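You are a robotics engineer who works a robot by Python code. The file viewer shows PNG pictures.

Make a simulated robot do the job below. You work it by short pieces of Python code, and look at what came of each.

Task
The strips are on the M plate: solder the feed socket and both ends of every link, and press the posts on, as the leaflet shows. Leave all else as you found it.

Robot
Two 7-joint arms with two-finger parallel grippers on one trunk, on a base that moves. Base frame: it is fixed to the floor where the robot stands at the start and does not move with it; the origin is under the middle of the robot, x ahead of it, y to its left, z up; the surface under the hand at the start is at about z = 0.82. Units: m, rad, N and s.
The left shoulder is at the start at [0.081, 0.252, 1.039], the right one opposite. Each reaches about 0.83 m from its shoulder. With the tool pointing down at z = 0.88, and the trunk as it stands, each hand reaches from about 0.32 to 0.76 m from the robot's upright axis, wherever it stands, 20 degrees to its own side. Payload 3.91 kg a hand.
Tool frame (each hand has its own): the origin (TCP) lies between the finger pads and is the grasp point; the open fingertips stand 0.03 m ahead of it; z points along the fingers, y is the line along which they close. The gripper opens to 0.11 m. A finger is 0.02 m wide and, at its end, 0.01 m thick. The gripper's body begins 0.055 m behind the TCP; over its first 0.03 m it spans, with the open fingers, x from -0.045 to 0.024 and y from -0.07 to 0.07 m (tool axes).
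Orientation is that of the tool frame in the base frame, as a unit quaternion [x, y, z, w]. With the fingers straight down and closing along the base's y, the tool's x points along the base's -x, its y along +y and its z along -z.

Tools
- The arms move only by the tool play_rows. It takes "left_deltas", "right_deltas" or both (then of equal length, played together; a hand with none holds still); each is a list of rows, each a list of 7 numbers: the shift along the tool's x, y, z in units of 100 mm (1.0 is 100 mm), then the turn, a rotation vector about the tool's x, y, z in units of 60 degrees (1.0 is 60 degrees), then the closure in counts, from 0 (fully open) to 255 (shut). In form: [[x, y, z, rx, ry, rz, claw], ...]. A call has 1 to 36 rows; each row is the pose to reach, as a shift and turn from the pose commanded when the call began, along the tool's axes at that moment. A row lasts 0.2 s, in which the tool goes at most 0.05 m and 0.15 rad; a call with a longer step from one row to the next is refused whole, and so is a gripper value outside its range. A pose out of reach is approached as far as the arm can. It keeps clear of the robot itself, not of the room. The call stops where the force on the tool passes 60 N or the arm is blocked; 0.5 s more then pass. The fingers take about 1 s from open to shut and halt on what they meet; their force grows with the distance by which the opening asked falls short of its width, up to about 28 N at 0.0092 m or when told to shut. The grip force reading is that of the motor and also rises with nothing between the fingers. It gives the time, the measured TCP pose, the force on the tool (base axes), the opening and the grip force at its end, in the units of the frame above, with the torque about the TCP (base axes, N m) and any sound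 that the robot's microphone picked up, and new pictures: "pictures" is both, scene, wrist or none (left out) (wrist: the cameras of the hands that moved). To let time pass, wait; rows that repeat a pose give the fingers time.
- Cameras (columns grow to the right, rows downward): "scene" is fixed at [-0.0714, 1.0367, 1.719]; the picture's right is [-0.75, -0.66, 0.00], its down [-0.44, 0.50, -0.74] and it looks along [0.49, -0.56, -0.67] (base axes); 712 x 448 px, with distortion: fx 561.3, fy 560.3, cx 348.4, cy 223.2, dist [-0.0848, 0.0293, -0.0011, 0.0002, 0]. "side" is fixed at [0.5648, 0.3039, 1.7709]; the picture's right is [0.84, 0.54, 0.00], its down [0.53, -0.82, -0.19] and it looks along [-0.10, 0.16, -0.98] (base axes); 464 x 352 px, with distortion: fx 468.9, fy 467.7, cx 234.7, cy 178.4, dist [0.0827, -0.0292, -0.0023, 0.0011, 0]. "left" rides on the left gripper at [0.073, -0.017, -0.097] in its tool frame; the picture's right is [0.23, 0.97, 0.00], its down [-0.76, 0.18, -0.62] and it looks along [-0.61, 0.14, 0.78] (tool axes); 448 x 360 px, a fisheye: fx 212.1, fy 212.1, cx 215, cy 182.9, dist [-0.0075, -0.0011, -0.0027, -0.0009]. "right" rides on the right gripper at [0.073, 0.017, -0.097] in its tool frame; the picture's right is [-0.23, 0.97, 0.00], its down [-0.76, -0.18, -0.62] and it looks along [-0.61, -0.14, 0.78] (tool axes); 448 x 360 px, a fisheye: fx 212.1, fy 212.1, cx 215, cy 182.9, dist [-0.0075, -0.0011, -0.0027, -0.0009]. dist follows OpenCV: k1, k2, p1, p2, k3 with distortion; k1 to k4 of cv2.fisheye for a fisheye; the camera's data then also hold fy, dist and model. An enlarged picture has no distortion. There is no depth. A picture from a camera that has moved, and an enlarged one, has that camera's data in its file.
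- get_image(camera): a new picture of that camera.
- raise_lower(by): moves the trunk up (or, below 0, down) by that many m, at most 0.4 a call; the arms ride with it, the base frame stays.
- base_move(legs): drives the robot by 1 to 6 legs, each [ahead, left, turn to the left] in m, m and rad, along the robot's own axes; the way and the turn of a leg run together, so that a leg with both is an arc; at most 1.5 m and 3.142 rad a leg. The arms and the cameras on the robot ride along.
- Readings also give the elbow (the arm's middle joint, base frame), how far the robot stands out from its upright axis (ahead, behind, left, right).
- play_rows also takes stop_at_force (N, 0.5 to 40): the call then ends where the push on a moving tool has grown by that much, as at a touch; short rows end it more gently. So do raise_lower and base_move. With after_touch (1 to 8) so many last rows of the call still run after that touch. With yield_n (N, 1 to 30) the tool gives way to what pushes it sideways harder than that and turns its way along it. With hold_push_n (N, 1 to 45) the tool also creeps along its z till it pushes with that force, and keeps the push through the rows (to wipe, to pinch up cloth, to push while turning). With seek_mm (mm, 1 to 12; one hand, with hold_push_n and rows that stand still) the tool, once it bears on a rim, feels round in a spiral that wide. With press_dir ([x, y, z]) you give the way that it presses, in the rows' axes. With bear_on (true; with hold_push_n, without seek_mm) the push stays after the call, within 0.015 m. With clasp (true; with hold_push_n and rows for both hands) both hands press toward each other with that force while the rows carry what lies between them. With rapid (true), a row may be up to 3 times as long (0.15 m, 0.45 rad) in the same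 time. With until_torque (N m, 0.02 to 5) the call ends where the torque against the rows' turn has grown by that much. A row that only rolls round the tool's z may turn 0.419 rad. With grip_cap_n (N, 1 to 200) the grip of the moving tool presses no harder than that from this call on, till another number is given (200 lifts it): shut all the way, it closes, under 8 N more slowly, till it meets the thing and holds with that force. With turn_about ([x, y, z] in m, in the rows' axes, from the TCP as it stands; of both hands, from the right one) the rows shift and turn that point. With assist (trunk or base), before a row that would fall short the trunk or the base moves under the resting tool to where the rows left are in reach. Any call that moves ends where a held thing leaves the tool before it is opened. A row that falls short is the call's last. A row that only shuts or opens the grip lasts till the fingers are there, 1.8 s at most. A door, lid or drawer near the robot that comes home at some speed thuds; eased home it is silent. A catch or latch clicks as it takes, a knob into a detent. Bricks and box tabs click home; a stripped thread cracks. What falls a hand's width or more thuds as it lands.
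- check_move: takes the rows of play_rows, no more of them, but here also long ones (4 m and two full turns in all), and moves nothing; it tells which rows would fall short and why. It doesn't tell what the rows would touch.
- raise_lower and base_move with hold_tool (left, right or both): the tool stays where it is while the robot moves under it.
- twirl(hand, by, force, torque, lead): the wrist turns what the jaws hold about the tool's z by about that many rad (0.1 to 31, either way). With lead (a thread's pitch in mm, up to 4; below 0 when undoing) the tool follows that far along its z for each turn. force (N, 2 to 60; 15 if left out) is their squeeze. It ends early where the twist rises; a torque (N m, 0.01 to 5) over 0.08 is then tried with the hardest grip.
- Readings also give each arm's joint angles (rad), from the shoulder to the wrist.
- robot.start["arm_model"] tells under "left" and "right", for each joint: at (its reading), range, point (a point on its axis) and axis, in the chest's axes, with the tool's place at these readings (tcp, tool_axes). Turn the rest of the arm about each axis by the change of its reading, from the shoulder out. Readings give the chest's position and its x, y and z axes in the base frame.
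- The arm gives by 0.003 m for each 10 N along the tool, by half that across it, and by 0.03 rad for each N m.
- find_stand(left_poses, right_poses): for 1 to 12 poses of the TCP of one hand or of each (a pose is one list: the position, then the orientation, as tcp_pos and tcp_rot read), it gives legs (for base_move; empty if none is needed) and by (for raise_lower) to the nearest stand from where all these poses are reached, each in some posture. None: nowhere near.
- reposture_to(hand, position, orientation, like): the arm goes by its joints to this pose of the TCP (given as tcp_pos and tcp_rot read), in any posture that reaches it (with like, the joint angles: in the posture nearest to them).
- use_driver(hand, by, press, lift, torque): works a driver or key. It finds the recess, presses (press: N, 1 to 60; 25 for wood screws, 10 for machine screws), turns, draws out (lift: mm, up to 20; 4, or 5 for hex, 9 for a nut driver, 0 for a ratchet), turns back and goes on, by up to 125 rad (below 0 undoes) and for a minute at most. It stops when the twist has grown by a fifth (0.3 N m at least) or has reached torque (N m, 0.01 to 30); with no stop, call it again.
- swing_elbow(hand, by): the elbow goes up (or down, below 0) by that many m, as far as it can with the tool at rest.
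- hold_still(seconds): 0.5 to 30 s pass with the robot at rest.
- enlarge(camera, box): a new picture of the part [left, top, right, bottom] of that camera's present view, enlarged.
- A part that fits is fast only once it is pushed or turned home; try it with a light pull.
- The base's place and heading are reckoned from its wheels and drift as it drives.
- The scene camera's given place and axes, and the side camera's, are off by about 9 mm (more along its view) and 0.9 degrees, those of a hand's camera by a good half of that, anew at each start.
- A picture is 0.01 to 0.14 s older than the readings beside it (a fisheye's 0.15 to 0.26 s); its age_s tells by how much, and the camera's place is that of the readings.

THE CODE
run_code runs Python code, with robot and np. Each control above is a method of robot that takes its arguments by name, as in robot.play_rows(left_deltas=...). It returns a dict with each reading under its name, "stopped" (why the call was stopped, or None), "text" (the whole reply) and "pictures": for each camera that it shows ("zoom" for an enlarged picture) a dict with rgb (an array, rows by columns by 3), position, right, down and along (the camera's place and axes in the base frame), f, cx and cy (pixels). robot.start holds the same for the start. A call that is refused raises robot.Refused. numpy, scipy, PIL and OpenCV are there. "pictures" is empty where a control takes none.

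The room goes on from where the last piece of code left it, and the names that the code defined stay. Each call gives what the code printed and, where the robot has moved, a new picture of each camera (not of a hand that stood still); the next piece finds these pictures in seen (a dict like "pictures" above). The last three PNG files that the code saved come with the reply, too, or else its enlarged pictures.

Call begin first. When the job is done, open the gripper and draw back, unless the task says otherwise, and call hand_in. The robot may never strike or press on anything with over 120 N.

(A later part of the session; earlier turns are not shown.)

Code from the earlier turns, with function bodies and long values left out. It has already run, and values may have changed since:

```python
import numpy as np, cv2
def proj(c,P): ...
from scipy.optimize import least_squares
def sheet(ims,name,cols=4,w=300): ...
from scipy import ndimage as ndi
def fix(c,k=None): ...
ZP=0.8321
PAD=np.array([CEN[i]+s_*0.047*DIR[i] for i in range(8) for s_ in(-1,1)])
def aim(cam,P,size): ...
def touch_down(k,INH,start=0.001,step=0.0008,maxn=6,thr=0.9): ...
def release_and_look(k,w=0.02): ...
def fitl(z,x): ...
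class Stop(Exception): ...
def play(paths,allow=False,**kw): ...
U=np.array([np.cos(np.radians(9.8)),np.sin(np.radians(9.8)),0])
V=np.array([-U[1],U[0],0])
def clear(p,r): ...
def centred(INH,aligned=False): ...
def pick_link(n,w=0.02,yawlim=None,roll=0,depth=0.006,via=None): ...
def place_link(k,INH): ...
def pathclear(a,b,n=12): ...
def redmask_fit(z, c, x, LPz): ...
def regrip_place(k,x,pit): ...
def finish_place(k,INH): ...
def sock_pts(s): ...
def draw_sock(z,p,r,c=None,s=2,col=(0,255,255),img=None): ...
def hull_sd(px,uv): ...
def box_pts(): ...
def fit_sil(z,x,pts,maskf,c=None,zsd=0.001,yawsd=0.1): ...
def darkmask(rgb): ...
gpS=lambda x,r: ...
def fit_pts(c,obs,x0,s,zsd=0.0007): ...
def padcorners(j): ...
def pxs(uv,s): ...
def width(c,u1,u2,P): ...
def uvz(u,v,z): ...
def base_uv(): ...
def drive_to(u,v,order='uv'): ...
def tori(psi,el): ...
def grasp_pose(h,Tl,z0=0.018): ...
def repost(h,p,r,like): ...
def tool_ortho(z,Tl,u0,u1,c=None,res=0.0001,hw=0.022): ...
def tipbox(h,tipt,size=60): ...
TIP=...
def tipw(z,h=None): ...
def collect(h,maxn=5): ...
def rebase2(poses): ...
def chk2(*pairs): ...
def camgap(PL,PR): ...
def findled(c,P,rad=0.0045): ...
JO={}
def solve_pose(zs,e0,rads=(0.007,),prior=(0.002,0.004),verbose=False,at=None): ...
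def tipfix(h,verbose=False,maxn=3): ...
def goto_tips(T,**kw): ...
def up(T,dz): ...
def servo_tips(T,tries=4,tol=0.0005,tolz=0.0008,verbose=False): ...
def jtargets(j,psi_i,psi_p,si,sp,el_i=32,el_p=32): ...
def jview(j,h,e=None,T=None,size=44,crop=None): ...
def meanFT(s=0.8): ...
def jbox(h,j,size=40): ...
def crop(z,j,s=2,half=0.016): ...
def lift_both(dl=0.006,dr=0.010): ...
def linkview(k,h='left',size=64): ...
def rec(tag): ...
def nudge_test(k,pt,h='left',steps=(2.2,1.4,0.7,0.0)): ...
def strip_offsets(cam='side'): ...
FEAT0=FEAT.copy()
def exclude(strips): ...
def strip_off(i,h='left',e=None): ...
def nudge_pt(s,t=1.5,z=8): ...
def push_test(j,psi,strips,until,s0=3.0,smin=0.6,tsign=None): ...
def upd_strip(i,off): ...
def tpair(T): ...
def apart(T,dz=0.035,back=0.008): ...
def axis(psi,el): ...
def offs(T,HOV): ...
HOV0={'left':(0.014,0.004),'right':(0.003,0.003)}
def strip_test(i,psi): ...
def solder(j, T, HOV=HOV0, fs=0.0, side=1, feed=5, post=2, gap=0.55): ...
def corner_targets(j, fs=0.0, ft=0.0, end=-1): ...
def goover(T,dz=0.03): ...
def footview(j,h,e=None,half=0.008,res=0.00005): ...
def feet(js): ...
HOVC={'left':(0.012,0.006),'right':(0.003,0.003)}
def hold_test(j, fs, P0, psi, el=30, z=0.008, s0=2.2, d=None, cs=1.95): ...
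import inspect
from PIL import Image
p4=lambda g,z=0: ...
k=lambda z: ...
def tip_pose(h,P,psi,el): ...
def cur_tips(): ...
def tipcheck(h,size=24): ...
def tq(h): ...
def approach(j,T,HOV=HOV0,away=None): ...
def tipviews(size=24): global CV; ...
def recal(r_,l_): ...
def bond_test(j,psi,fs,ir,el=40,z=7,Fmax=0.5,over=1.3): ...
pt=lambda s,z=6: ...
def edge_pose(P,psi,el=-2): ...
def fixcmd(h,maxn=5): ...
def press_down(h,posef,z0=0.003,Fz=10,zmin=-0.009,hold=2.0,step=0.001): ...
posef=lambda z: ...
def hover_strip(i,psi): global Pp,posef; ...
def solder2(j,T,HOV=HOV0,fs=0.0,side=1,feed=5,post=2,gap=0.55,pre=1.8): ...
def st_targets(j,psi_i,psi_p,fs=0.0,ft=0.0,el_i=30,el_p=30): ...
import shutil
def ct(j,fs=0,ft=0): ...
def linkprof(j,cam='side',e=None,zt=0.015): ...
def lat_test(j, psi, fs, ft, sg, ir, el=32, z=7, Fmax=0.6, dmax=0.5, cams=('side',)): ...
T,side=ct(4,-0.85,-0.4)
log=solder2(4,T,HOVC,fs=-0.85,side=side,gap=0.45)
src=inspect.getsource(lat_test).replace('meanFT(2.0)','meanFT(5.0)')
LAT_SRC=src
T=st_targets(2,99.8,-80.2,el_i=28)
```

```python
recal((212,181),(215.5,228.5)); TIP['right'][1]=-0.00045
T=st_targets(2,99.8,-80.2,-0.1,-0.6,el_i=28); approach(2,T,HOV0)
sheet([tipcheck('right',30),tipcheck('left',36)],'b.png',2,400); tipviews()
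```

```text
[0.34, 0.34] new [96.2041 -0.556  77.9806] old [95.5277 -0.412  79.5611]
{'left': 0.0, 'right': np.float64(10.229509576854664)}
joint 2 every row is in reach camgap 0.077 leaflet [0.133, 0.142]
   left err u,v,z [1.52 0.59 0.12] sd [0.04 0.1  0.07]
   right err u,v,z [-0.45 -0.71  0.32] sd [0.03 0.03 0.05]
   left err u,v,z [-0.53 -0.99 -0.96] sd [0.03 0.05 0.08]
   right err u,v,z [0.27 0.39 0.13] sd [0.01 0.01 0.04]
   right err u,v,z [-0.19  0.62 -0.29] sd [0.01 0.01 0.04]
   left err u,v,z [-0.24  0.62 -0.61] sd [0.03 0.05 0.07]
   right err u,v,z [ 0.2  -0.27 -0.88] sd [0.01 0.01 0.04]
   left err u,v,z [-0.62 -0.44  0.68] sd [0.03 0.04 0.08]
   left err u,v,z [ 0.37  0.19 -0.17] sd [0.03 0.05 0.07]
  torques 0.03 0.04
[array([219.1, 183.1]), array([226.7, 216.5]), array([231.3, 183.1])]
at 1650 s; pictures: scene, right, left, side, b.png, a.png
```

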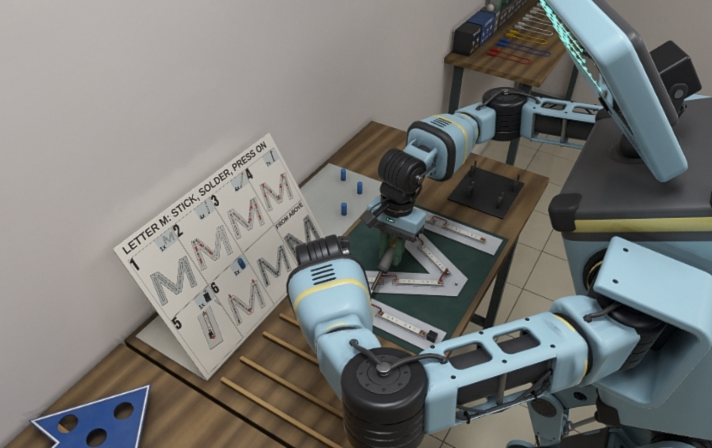

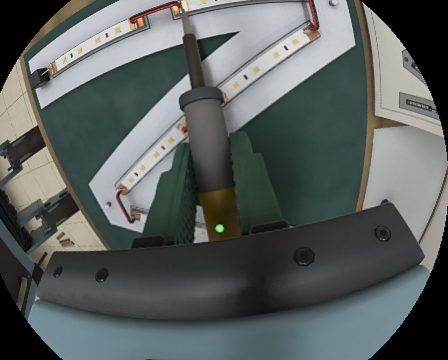

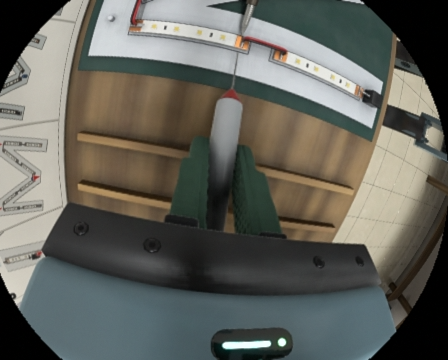

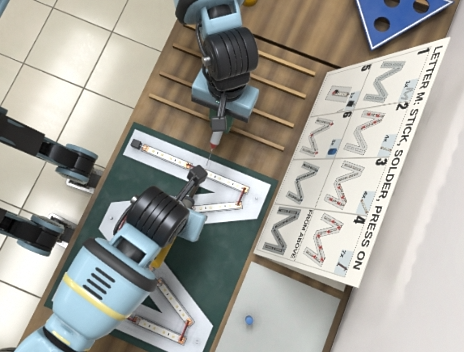

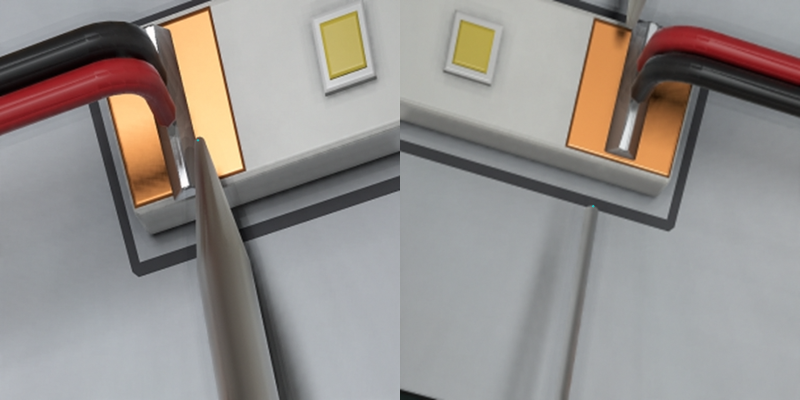

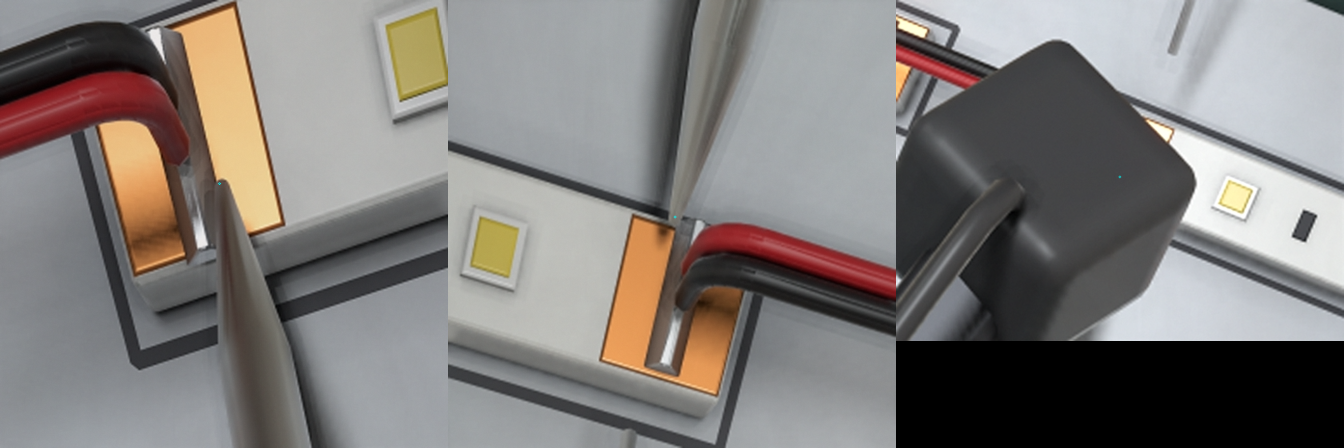

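```python
recal((221.5,184.5),(228,219))
log=solder2(2,T,HOV0,fs=-0.1,side=1,gap=0.5)
sheet((log or [])+[tipcheck('right',30)],'b.png',4,350); feet([2,1])
```

```text
[0.15, 0.15] new [96.1835 -0.4975 78.3357] old [96.2041 -0.45   77.9806]
{'left': 0.0, 'right': np.float64(10.096113701853962)}
  step 2.1 iron [ 3.3 -1.7  2.4] wire  Ty 0.01 F [ 0.7 -0.2  0. ]
  step 2.8 iron [ 3.6 -1.7  1.9] wire  Ty 0.03 F [-0.3 -0.1 -1.8]
  step 3.5 iron [ 3.7 -1.7  1.1] wire  Ty 0.02 F [ 0.   0.  -0.4]
  step 4.2 iron [ 2.8 -2.   0.9] wire  Ty 0.04 F [ 0.6 -0.4 -0.8]
  step 5.0 iron [ 1.6 -1.5  0.9] wire  Ty 0.08 F [-0.4  0.3 -1.1]
  step 5.8 iron [ 2.1 -1.2  0.7] wire  Ty 0.25 F [0.2 0.  1. ]
  heated 7.3 iron [ 1.6 -1.8 -0.3] wire  Ty 0.14 F [0.8 0.6 0.7]
  fed 9.9 iron [ 1.5 -1.7 -0.3] wire [2.8 0.6 1. ] Ty 0.18 F [0.  0.  0.6]
  contact for 5.0
  lifted 14.7 iron [ 3.6 -9.8 11.4] wire [ 2.9 13.1 11.4] Ty -0.02 F [-0.5  0.  -2.3]
at 1665 s; pictures: scene, right, side, b.png, a.png
```

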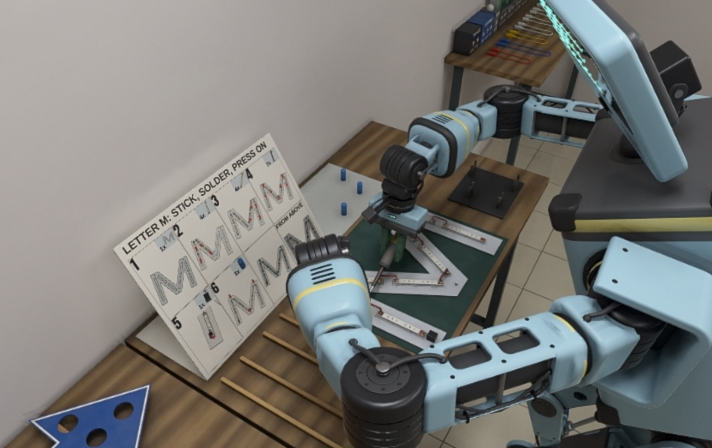

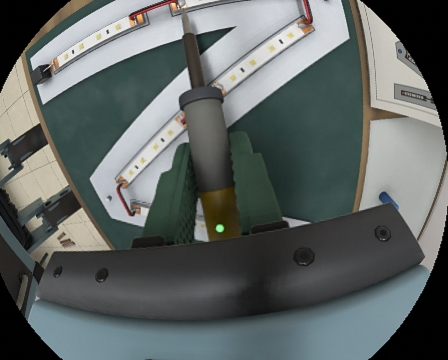

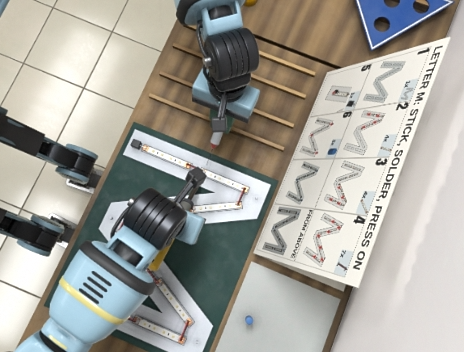

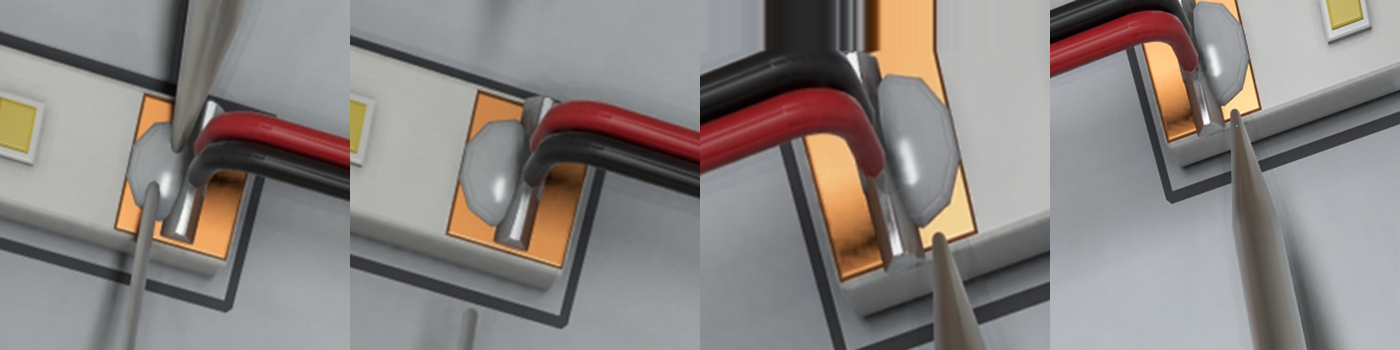

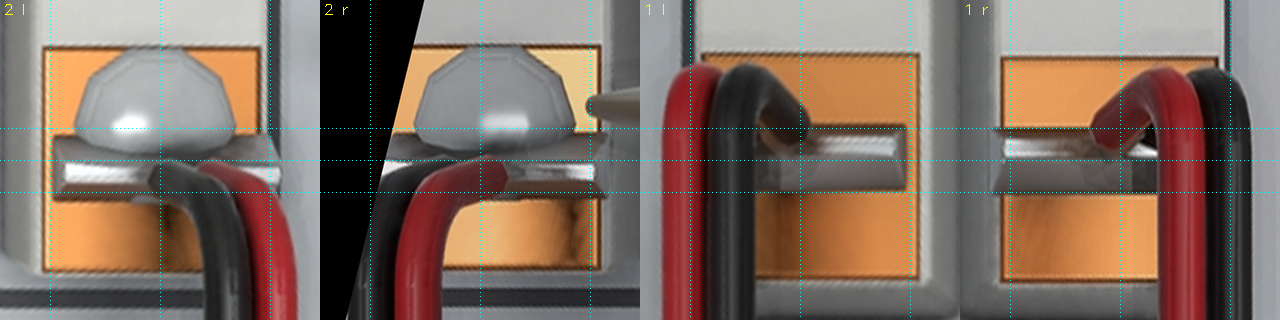

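```python
src=inspect.getsource(bond_test).replace('meanFT(1.5)','meanFT(4.0)'); exec(src)
bond_test(1,-80.2,0.4,(PAD[1]-0.05*V+[0,0,0.055],99.8,26),el=32); shutil.copy('a.png','c.png')
T=st_targets(1,99.8,-80.2,0.4,0.5,el_i=27); goover(T); tipviews()
```

```text
left err u,v,z [ 0.17  0.09 -0.37] sd [0.03 0.03 0.04]
   left err u,v,z [ 0.41  0.28 -0.12] sd [0.02 0.02 0.04]
   left err u,v,z [-0.76 -0.    0.18] sd [0.02 0.02 0.04]
2.8 tip [2.82 0.9  6.83] F -0.19
2.35 tip [2.93 0.99 6.8 ] F -0.11
1.9 tip [2.3  0.5  6.68] F 0.35
1.45 tip [2.27 1.3  6.47] F 0.79
leaflet [0.185, 0.193]
[array([230.2, 186.8]), array([238.6, 223.6]), array([230.8, 181.7])]
at 1702 s; pictures: scene, right, left, side, c.png, a.png
```

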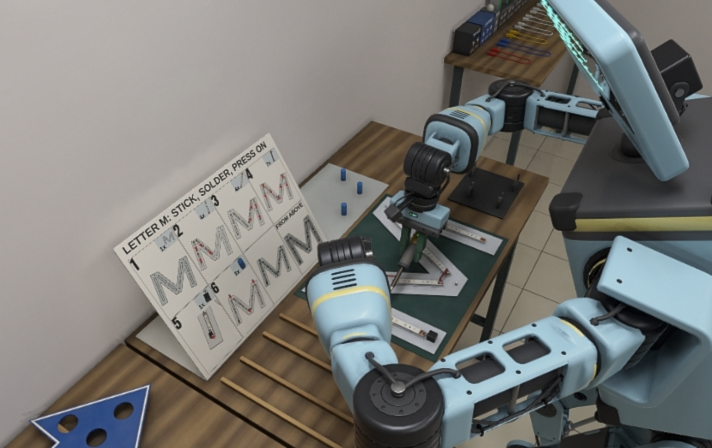

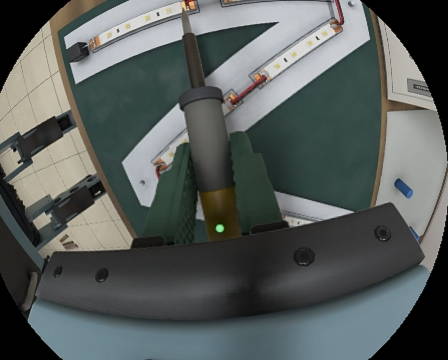

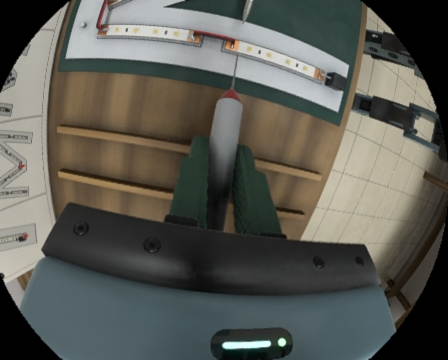

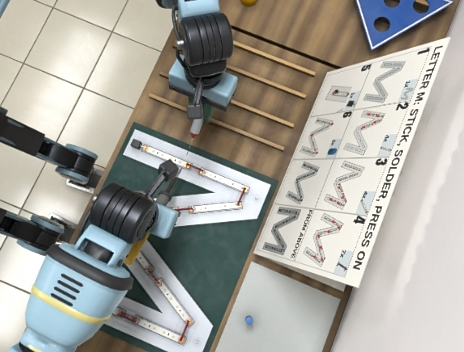

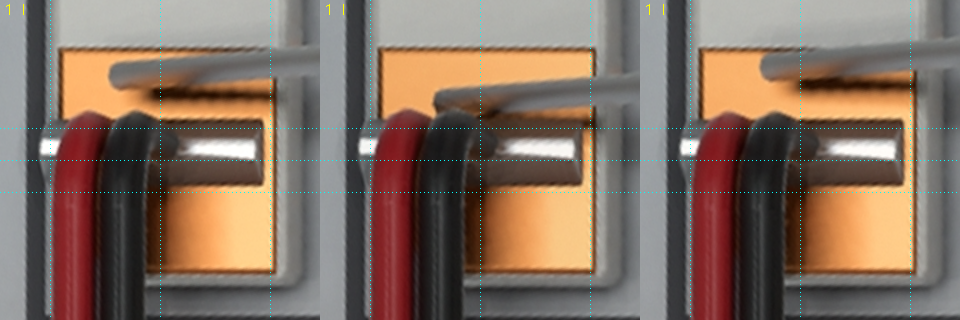

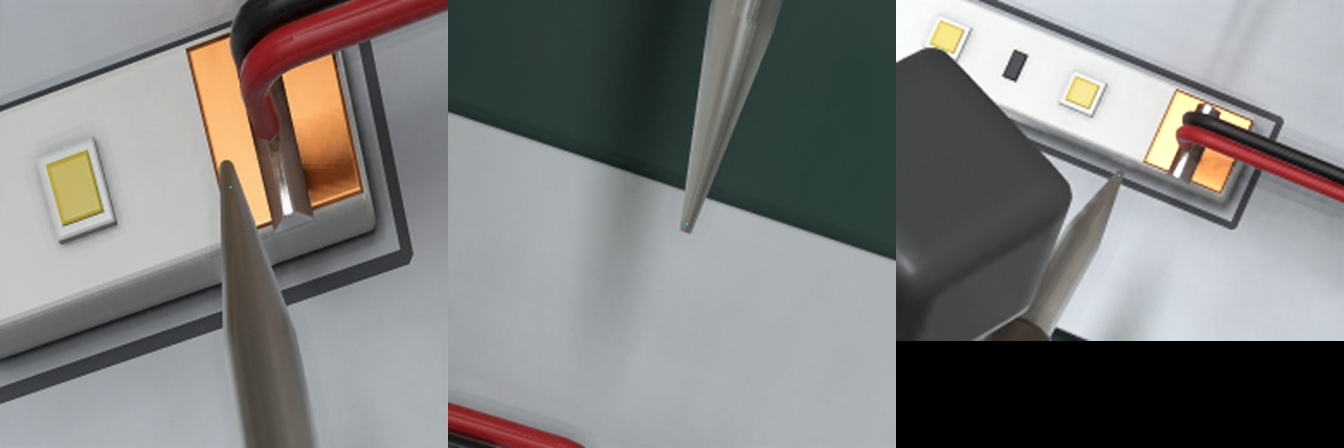

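```python
recal((226.5,165),(238.5,228.5))
T=st_targets(1,99.8,-80.2,0.4,0.5,el_i=27); approach(1,T,HOV0); pre=tipcheck('right',30)
log=solder2(1,T,HOV0,fs=0.4,side=1,gap=0.45)
sheet([pre]+(log or [])+[tipcheck('right',30)],'b.png',5,300)
```

```text
[0.08, 0.08] new [97.0129 -0.3852 77.4254] old [96.1835 -0.4975 78.3357]
{'left': 0.0, 'right': np.float64(10.663692864973331)}
joint 1 every row is in reach camgap 0.079 leaflet [0.17, 0.178]
   left err u,v,z [ 0.16 -0.69  0.11] sd [0.05 0.1  0.07]
   right err u,v,z [-1.27 -0.11 -0.26] sd [0.03 0.03 0.04]
   left err u,v,z [0.62 0.07 0.58] sd [0.03 0.05 0.06]
   right err u,v,z [ 0.84 -0.24 -0.39] sd [0.02 0.02 0.04]
   right err u,v,z [-0.26 -0.2   0.36] sd [0.02 0.02 0.03]
   left err u,v,z [-0.41 -0.2  -0.85] sd [0.03 0.05 0.06]
  torques 0.03 0.04
  step 1.9 iron [4.5 2.  1.3] wire  Ty 0.04 F [ 0.4 -0.3 -1.1]
  step 2.6 iron [3.5 1.7 1.1] wire  Ty -0.01 F [-0.4  0.1 -1.2]
  step 3.4 iron [2.7 2.1 0.8] wire  Ty 0.16 F [ 0.4 -0.6 -0.4]
  heated 4.8 iron [2.4 1.6 0.7] wire  Ty 0.15 F [-0.5  1.2  0.2]
  fed 7.5 iron [2.4 1.6 0.7] wire [3.8 0.  1. ] Ty 0.12 F [-0.3  0.1  0. ]
  contact for 5.0
  lifted 12.2 iron [ 3.5  9.3 10. ] wire [  3.3 -12.7  11. ] Ty 0.03 F [ 0.3 -0.8 -1. ]
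at 1721 s; pictures: scene, right, left, side, b.png
```

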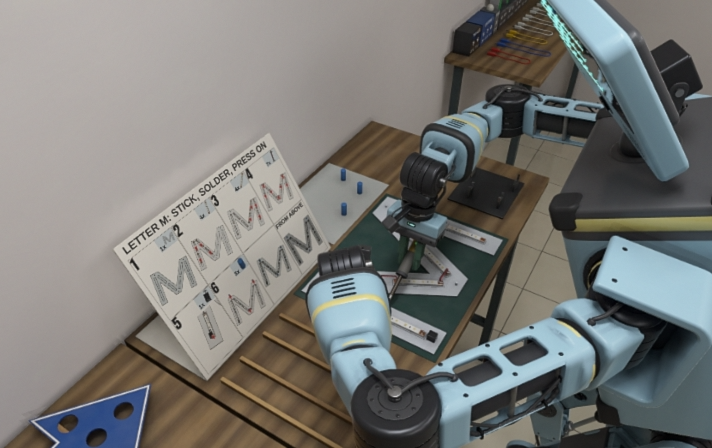

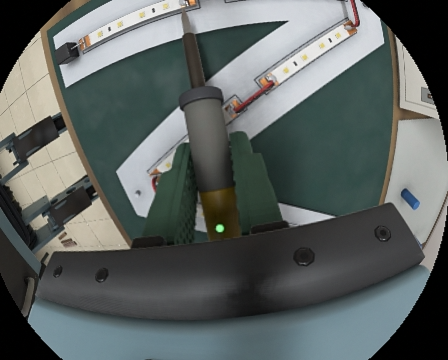

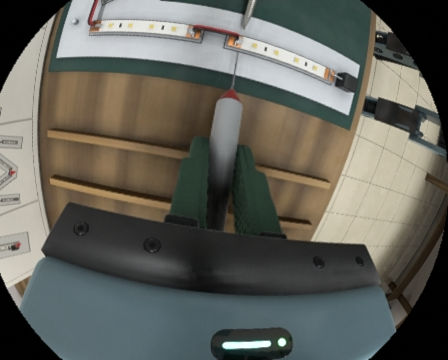

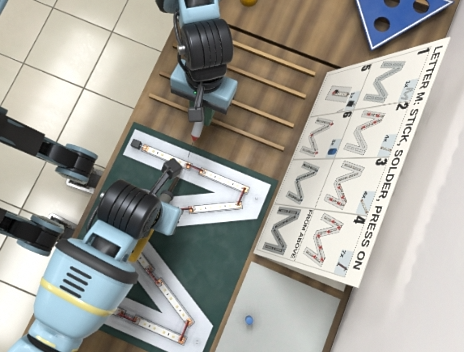

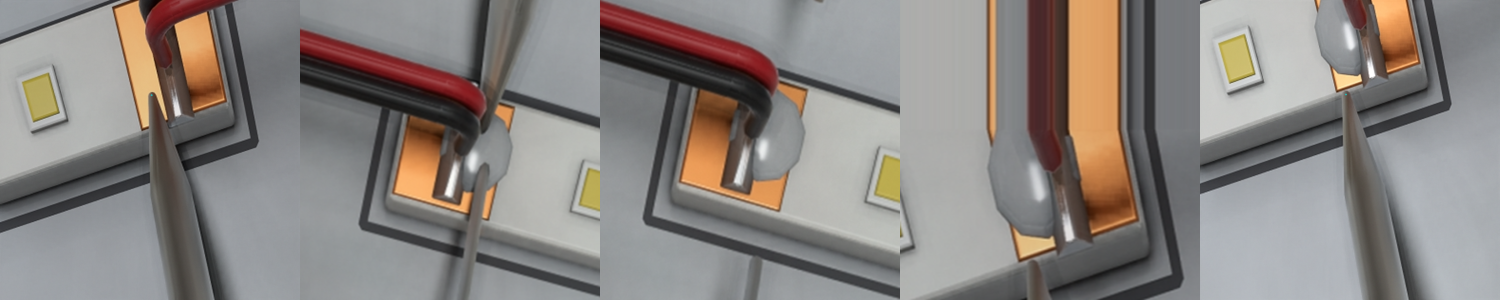

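```python
irp=(uvz(0.48,0.0,0.93),100,26)
print('joint 1'); lat_test(1,-2,0.4,0.55,1,irp); shutil.copy('a.png','b.png')
print('joint 5'); lat_test(5,18,0.45,0.0,-1,irp)
```

```text
joint 1
   left err u,v,z [ 0.57  0.57 -0.71] sd [0.03 0.03 0.14]
   left err u,v,z [-0.02  0.14  0.28] sd [0.02 0.03 0.1 ]
   left err u,v,z [ 0.27 -0.16 -0.69] sd [0.02 0.04 0.13]
  gap cmd 0.6 seen 0.14 F 0.27 link moved [0.017]
  gap cmd 0.2 seen 0.13 F 0.3 link moved [0.019]
  gap cmd -0.2 seen 0.13 F 0.25 link moved [0.027]
  gap cmd -0.6 seen -0.01 F 1.93 link moved [0.11]
  after [0.049]
joint 5
   left err u,v,z [ 0.15 -0.16  1.15] sd [0.02 0.02 0.04]
   left err u,v,z [-0.2   0.27  0.09] sd [0.02 0.02 0.03]
   left err u,v,z [-0.12 -0.46  0.58] sd [0.02 0.02 0.03]
  gap cmd 0.6 seen 0.54 F -0.11 link moved [0.007]
  gap cmd 0.2 seen 0.54 F -0.05 link moved [0.007]
  gap cmd -0.2 seen 0.39 F 1.62 link moved [0.115]
  after [0.024]
at 1804 s; pictures: scene, right, left, side, b.png, a.png
```

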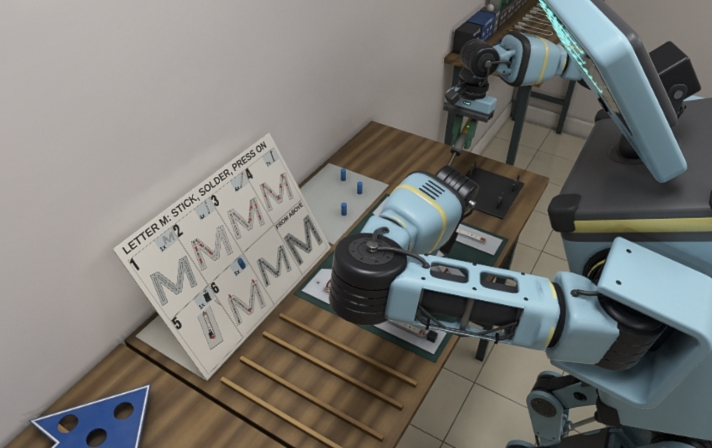

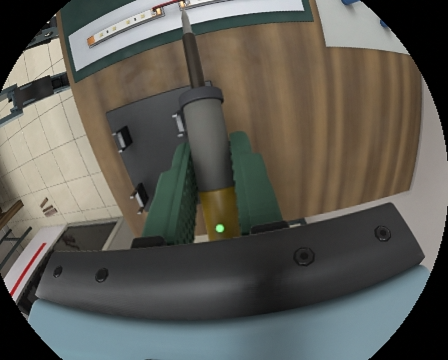

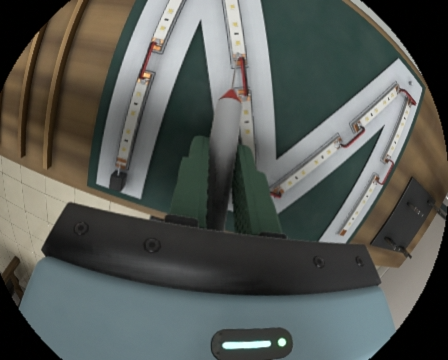

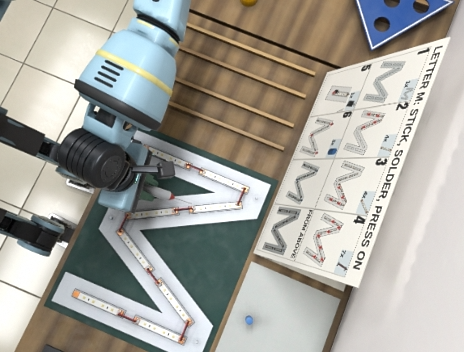

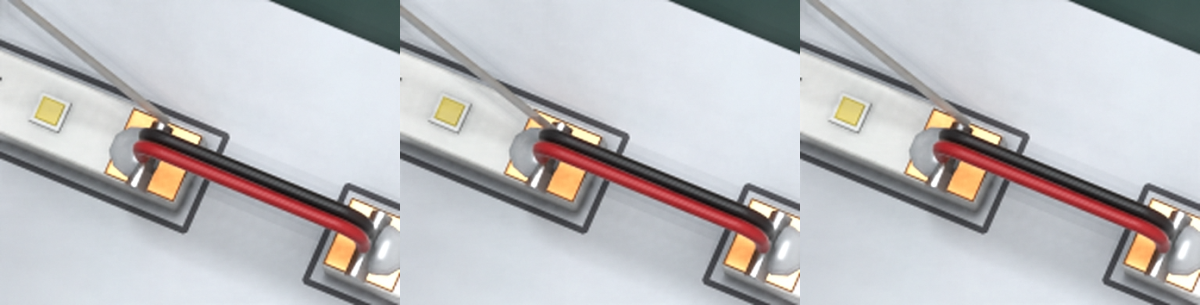

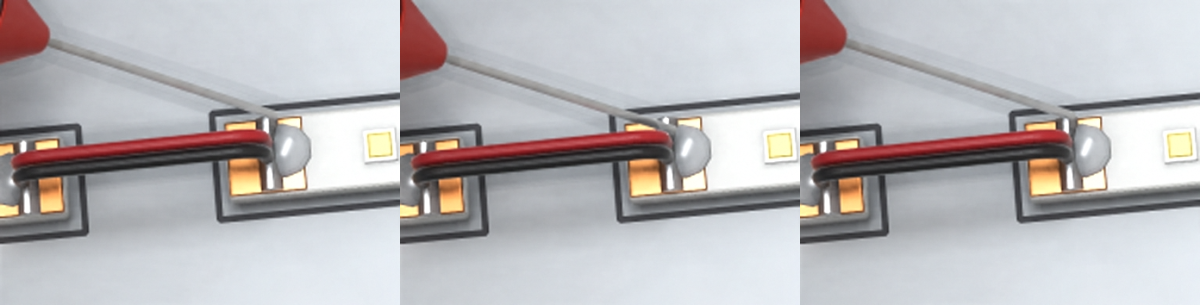

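```python
def ecc(a,b,box):
    x0,y0,x1,y1=box; f=lambda im:cv2.GaussianBlur(im[...,2].astype(np.float32),(0,0),0.8)
    A=f(a); B=f(b); yy,xx=np.mgrid[y0:y1,x0:x1].astype(float); Bs=ndi.spline_filter(B)
    g=lambda k:(ndi.map_coordinates(Bs,[yy+k[1],xx+k[0]],prefilter=False)*k[2]+k[3]-A[y0:y1,x0:x1]).ravel()
    return least_squares(g,[0,0,1,0],x_scale=[1,1,.1,10]).x[:2]
for name,boxes in(('b.png',{'LED':(34,93,68,128),'span':(220,160,260,195),'outline':(175,215,200,240),'pad':(165,180,186,206)}),('a.png',{'LED':(361,127,398,164),'span':(170,125,205,172),'outline':(212,205,240,226),'pad':(226,180,250,200)})):
    im=np.array(Image.open(name).convert('RGB')); P_=[im[:,400*i:400*i+400] for i in range(3)]
    for k,bx in boxes.items(): print(name,k,ecc(P_[0],P_[1],bx).round(3),ecc(P_[0],P_[2],bx).round(3))
```

```text
b.png LED [-0.169  0.468] [-0.074  0.221]
b.png span [-1.784 -0.005] [-0.708  0.003]
b.png outline [-0.11   0.232] [-0.093  0.237]
b.png pad [-0.29   0.569] [-0.092  0.21 ]
a.png LED [0.046 0.678] [-0.006  0.164]
a.png span [3.575 0.43 ] [1.734 0.029]
a.png outline [-0.011  0.124] [-0.025  0.135]
a.png pad [0.072 0.786] [0.018 0.165]
at 1804 s; pictures: none, as the robot has not moved
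```

```python
src=LAT_SRC.replace("goto_tips(pt(5,35),v=0.005,quiet=True); sheet(ims,'a.png',3,400)","goto_tips(pt(5,35),v=0.005,quiet=True); sheet(ims,'a.png',3,400); global LZ; LZ=(z0,z1,z2); striprel(j,sg)"); exec(src)
def striprel(j,sg):
    b=np.cross([0,0,1],JO[j]); i=j//2; L_=FEAT0[16+4*i:20+4*i]; Lc=L_[np.argmin(np.linalg.norm(L_-PAD[j],axis=1))]
    c=fix(LZ[0]); uv=proj(c,Lc); pv=(proj(c,Lc+0.001*sg*b)-uv); bx=(int(uv[0]-19),int(uv[1]-19),int(uv[0]+19),int(uv[1]+19))
    if min(bx)<2 or bx[3]>350 or bx[2]>460: print('  LED out of view',bx); return
    r=[ecc(LZ[0]['rgb'],z['rgb'],bx) for z in LZ[1:]]; print('  strip LED moved (loaded, after)',[round(float(x@pv/(pv@pv)),3) for x in r])
print('joint 8'); lat_test(8,-70,-0.8,0.4,1,irp); shutil.copy('a.png','b.png')
irp=(uvz(0.56,-0.10,0.93),100,26)
for j,psi,sg in((13,-6,-1),(14,-6,1)):
    o=JO[j]; print(j,chk2((tip_pose('left',PAD[j]+[0,0,0.05],psi,32),tip_pose('right',*irp)),(tip_pose('left',PAD[j]+[0,0,0.007],psi,32),tip_pose('right',*irp)))[:200])
```

```text
joint 8
   left err u,v,z [ 0.95 -0.53  0.83] sd [0.03 0.03 0.1 ]
   left err u,v,z [0.93 0.1  0.13] sd [0.02 0.02 0.1 ]
   left err u,v,z [-0.15  0.18  0.12] sd [0.02 0.05 0.17]
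  gap cmd 0.6 seen 0.78 F -0.01 link moved [0.009]
  gap cmd 0.2 seen 0.11 F 0.22 link moved [0.023]
  gap cmd -0.2 seen 0.1 F 0.11 link moved [0.024]
  gap cmd -0.6 seen -0.12 F 1.48 link moved [0.047]
  after [0.021]
  LED out of view (287, 339, 325, 377)
13 every row is in reach
14 every row is in reach
at 1848 s; pictures: scene, left, side, a.png, b.png
```

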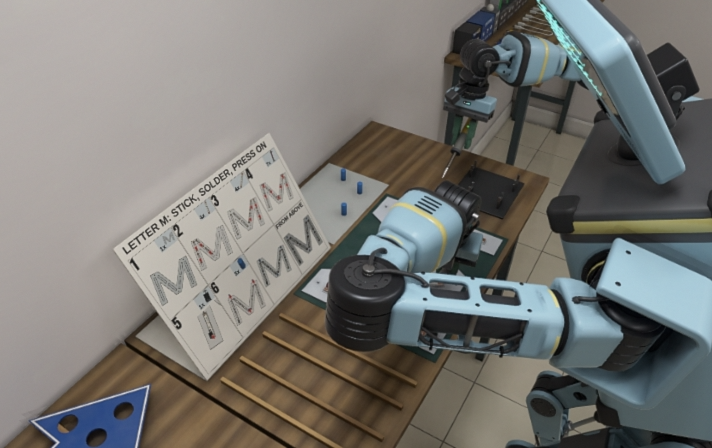

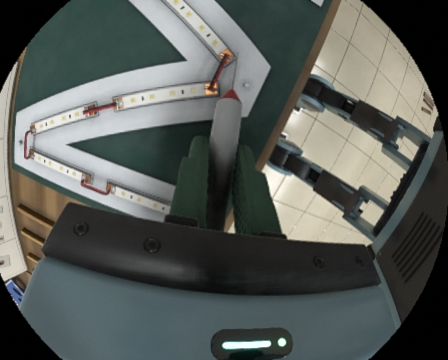

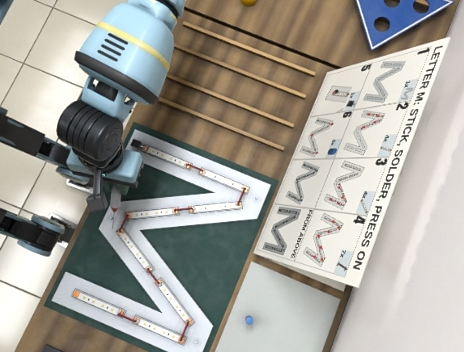

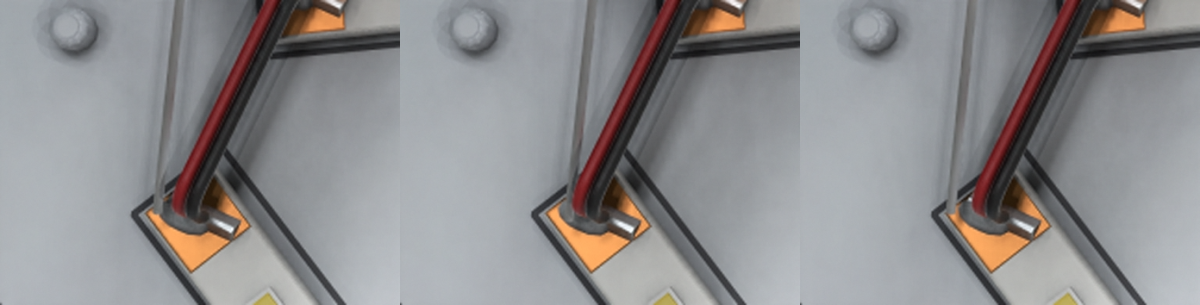

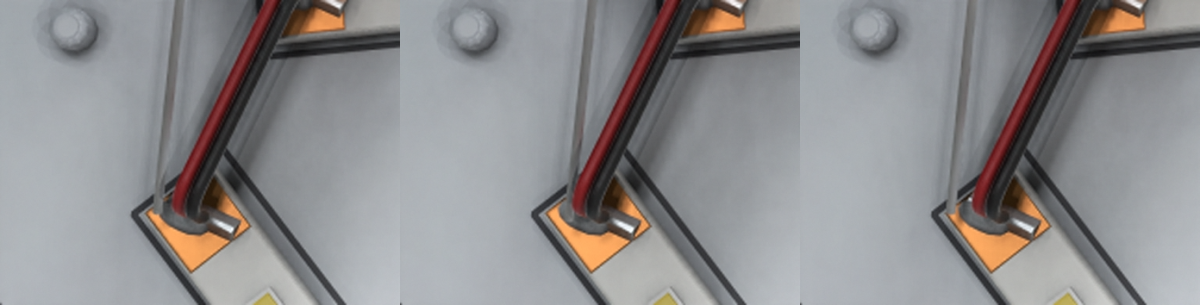

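```python
print('joint 13'); lat_test(13,-6,0.0,0.0,-1,irp); shutil.copy('a.png','b.png')
print('joint 14'); lat_test(14,-6,0.0,0.0,1,irp)
```

```text
joint 13
   left err u,v,z [-0.83 -1.12  0.58] sd [0.04 0.03 0.06]
   left err u,v,z [0.06 0.4  0.47] sd [0.03 0.02 0.06]
   left err u,v,z [-0.72 -0.23 -1.17] sd [0.03 0.02 0.06]
  gap cmd 0.6 seen 0.88 F 0.1 link moved [-0.011]
  gap cmd 0.2 seen 0.02 F 0.01 link moved [-0.006]
  gap cmd -0.2 seen -0.09 F 0.38 link moved [0.034]
  gap cmd -0.6 seen -0.11 F 0.26 link moved [0.037]
  gap cmd -1.0 seen -0.84 F 0.92 link moved [1.242]
  after [0.182]
  LED out of view (436, 236, 474, 274)
joint 14
   left err u,v,z [ 0.15 -0.12 -0.13] sd [0.05 0.04 0.08]
   left err u,v,z [ 0.39  0.59 -0.09] sd [0.02 0.02 0.08]
   left err u,v,z [-0.43  0.25  0.15] sd [0.02 0.02 0.08]
  gap cmd 0.6 seen 0.89 F -0.01 link moved [-0.]
  gap cmd 0.2 seen 0.38 F 0.03 link moved [-0.002]
  gap cmd -0.2 seen -0.35 F 0.17 link moved [0.181]
  gap cmd -0.6 seen -0.35 F 0.08 link moved [0.179]
  gap cmd -1.0 seen -0.35 F 0.19 link moved [0.18]
  gap cmd -1.4 seen -0.54 F 0.16 link moved [0.652]
  after [0.023]
  strip LED moved (loaded, after) [0.791, 0.025]
at 1950 s; pictures: scene, right, left, side, b.png, a.png
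```

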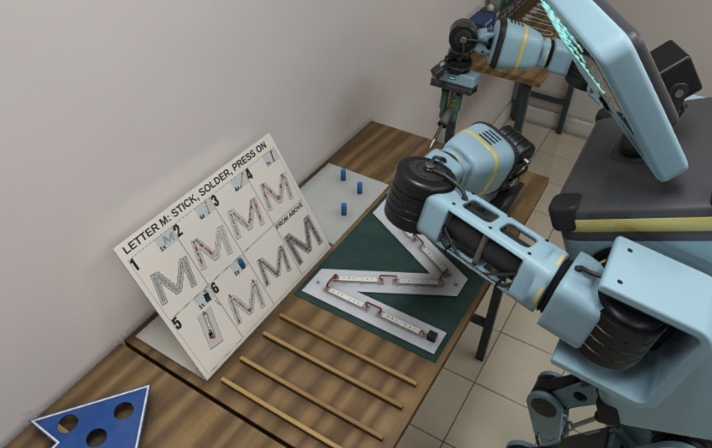

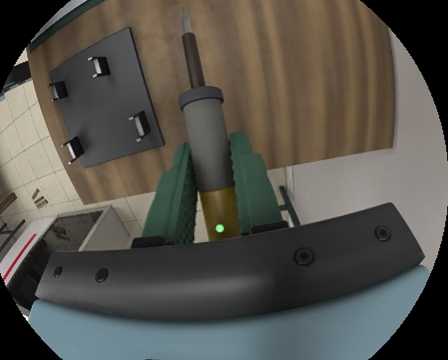

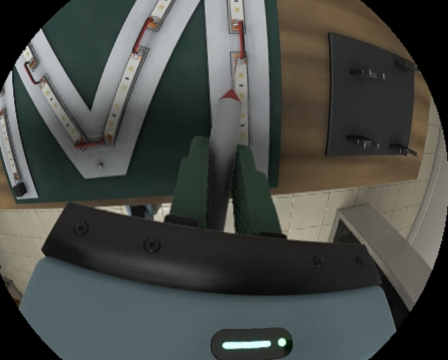

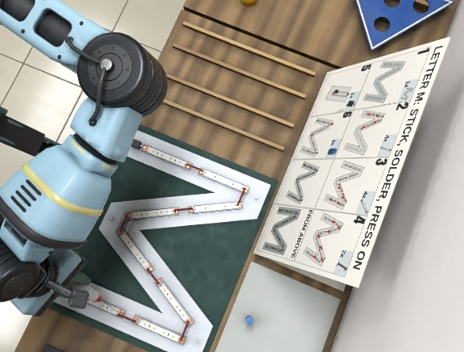

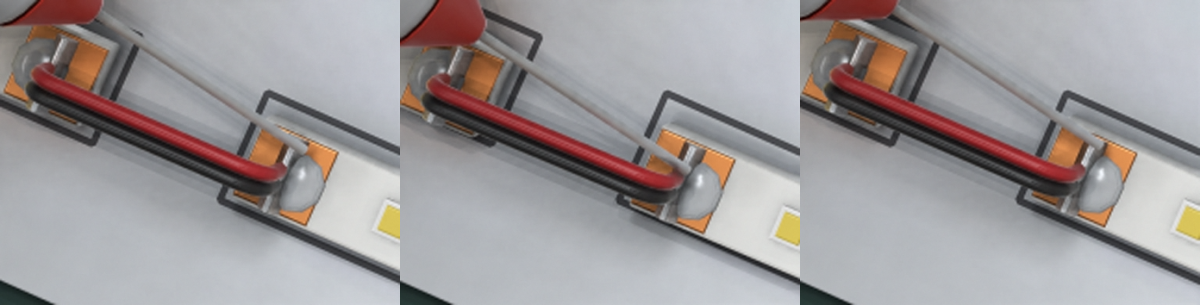

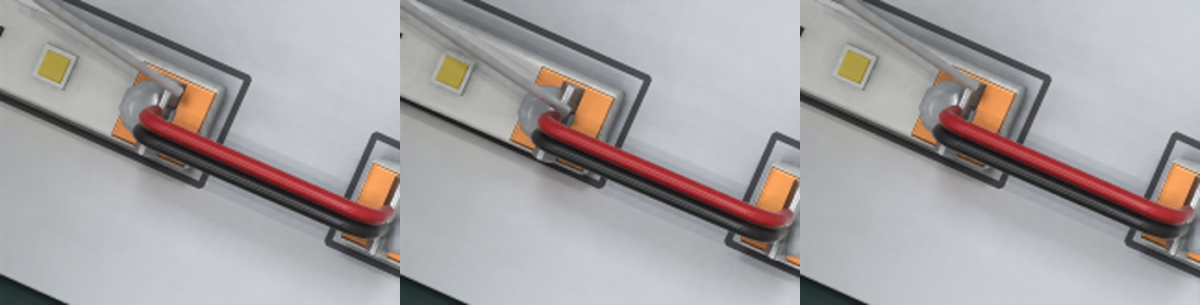

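```python
C=cur_tips(); goto_tips({'left':(np.r_[C['left'][0][:2],ZP+0.06],*C['left'][1:])},v=0.008,quiet=True)
goto_tips({'left':(uvz(0.37,0.42,0.91),-75,32)},v=0.015,w=0.06,quiet=True)
for i in range(8): print(i,strip_off(i,'side'))
sheet([aim('side',uvz(0.47,0.2,ZP),200)['rgb']],'a.png',1,700)
```

```text
0 [array([ 0.23, -0.13]), array([ 0.2 , -0.15])]
1 [array([ 0.08, -0.25]), array([ 0.06, -0.26])]
2 [array([0.07, 0.26]), array([0.06, 0.23])]
3 [array([-0.1 ,  0.22]), array([-0.05,  0.41])]
4 [array([ 0.07, -0.38]), array([ 0.01, -0.45])]
5 [array([-0.28, -0.71]), array([-0.27, -0.84])]
6 [array([0.09, 0.14]), array([0.09, 0.21])]
7 [array([-0.  ,  0.19]), array([-0.01,  0.22])]
at 1957 s; pictures: scene, left, side, a.png
```

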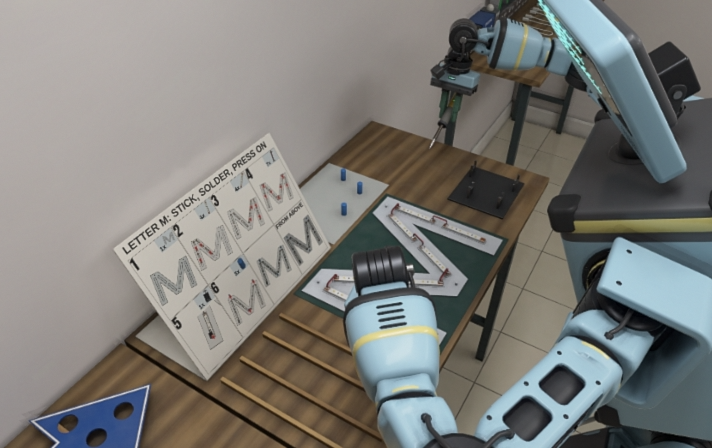

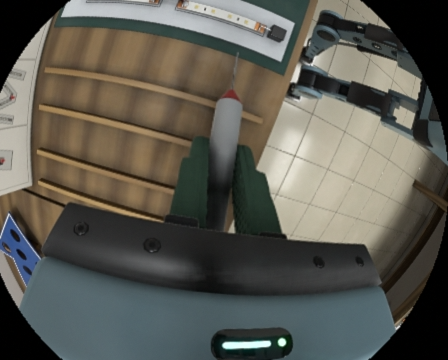

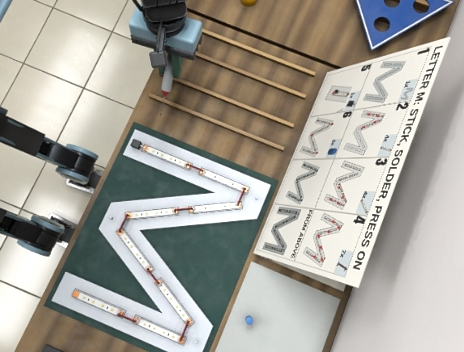

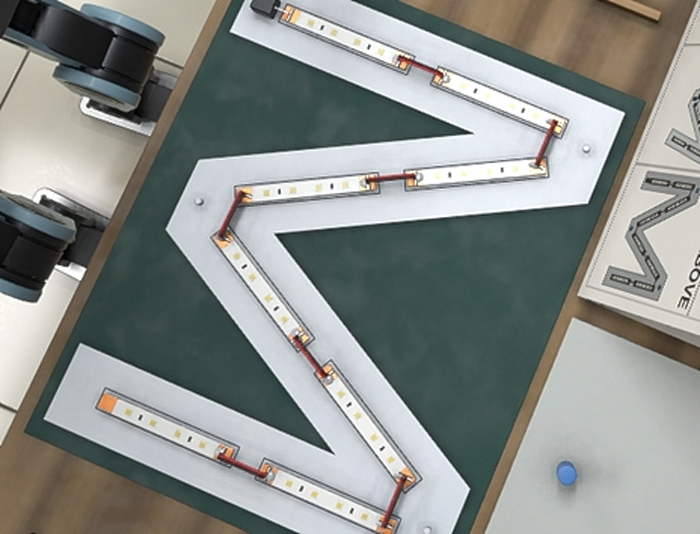

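```python
T=st_targets(0,99.8,-80.2,el_i=27); goover(T); feet([0]); shutil.copy('a.png','b.png')
sheet([aim('left',PAD[0]-0.01*U,60)['rgb'],aim('right',PAD[0]-0.01*U,60)['rgb']],'c.png',2,448); tipviews()
```

```text
leaflet [0.261, 0.251]
[array([225.4, 165.3]), array([204.3, 228.4]), array([229.9, 173.6])]
at 1966 s; pictures: scene, right, left, side, b.png, c.png, a.png
```

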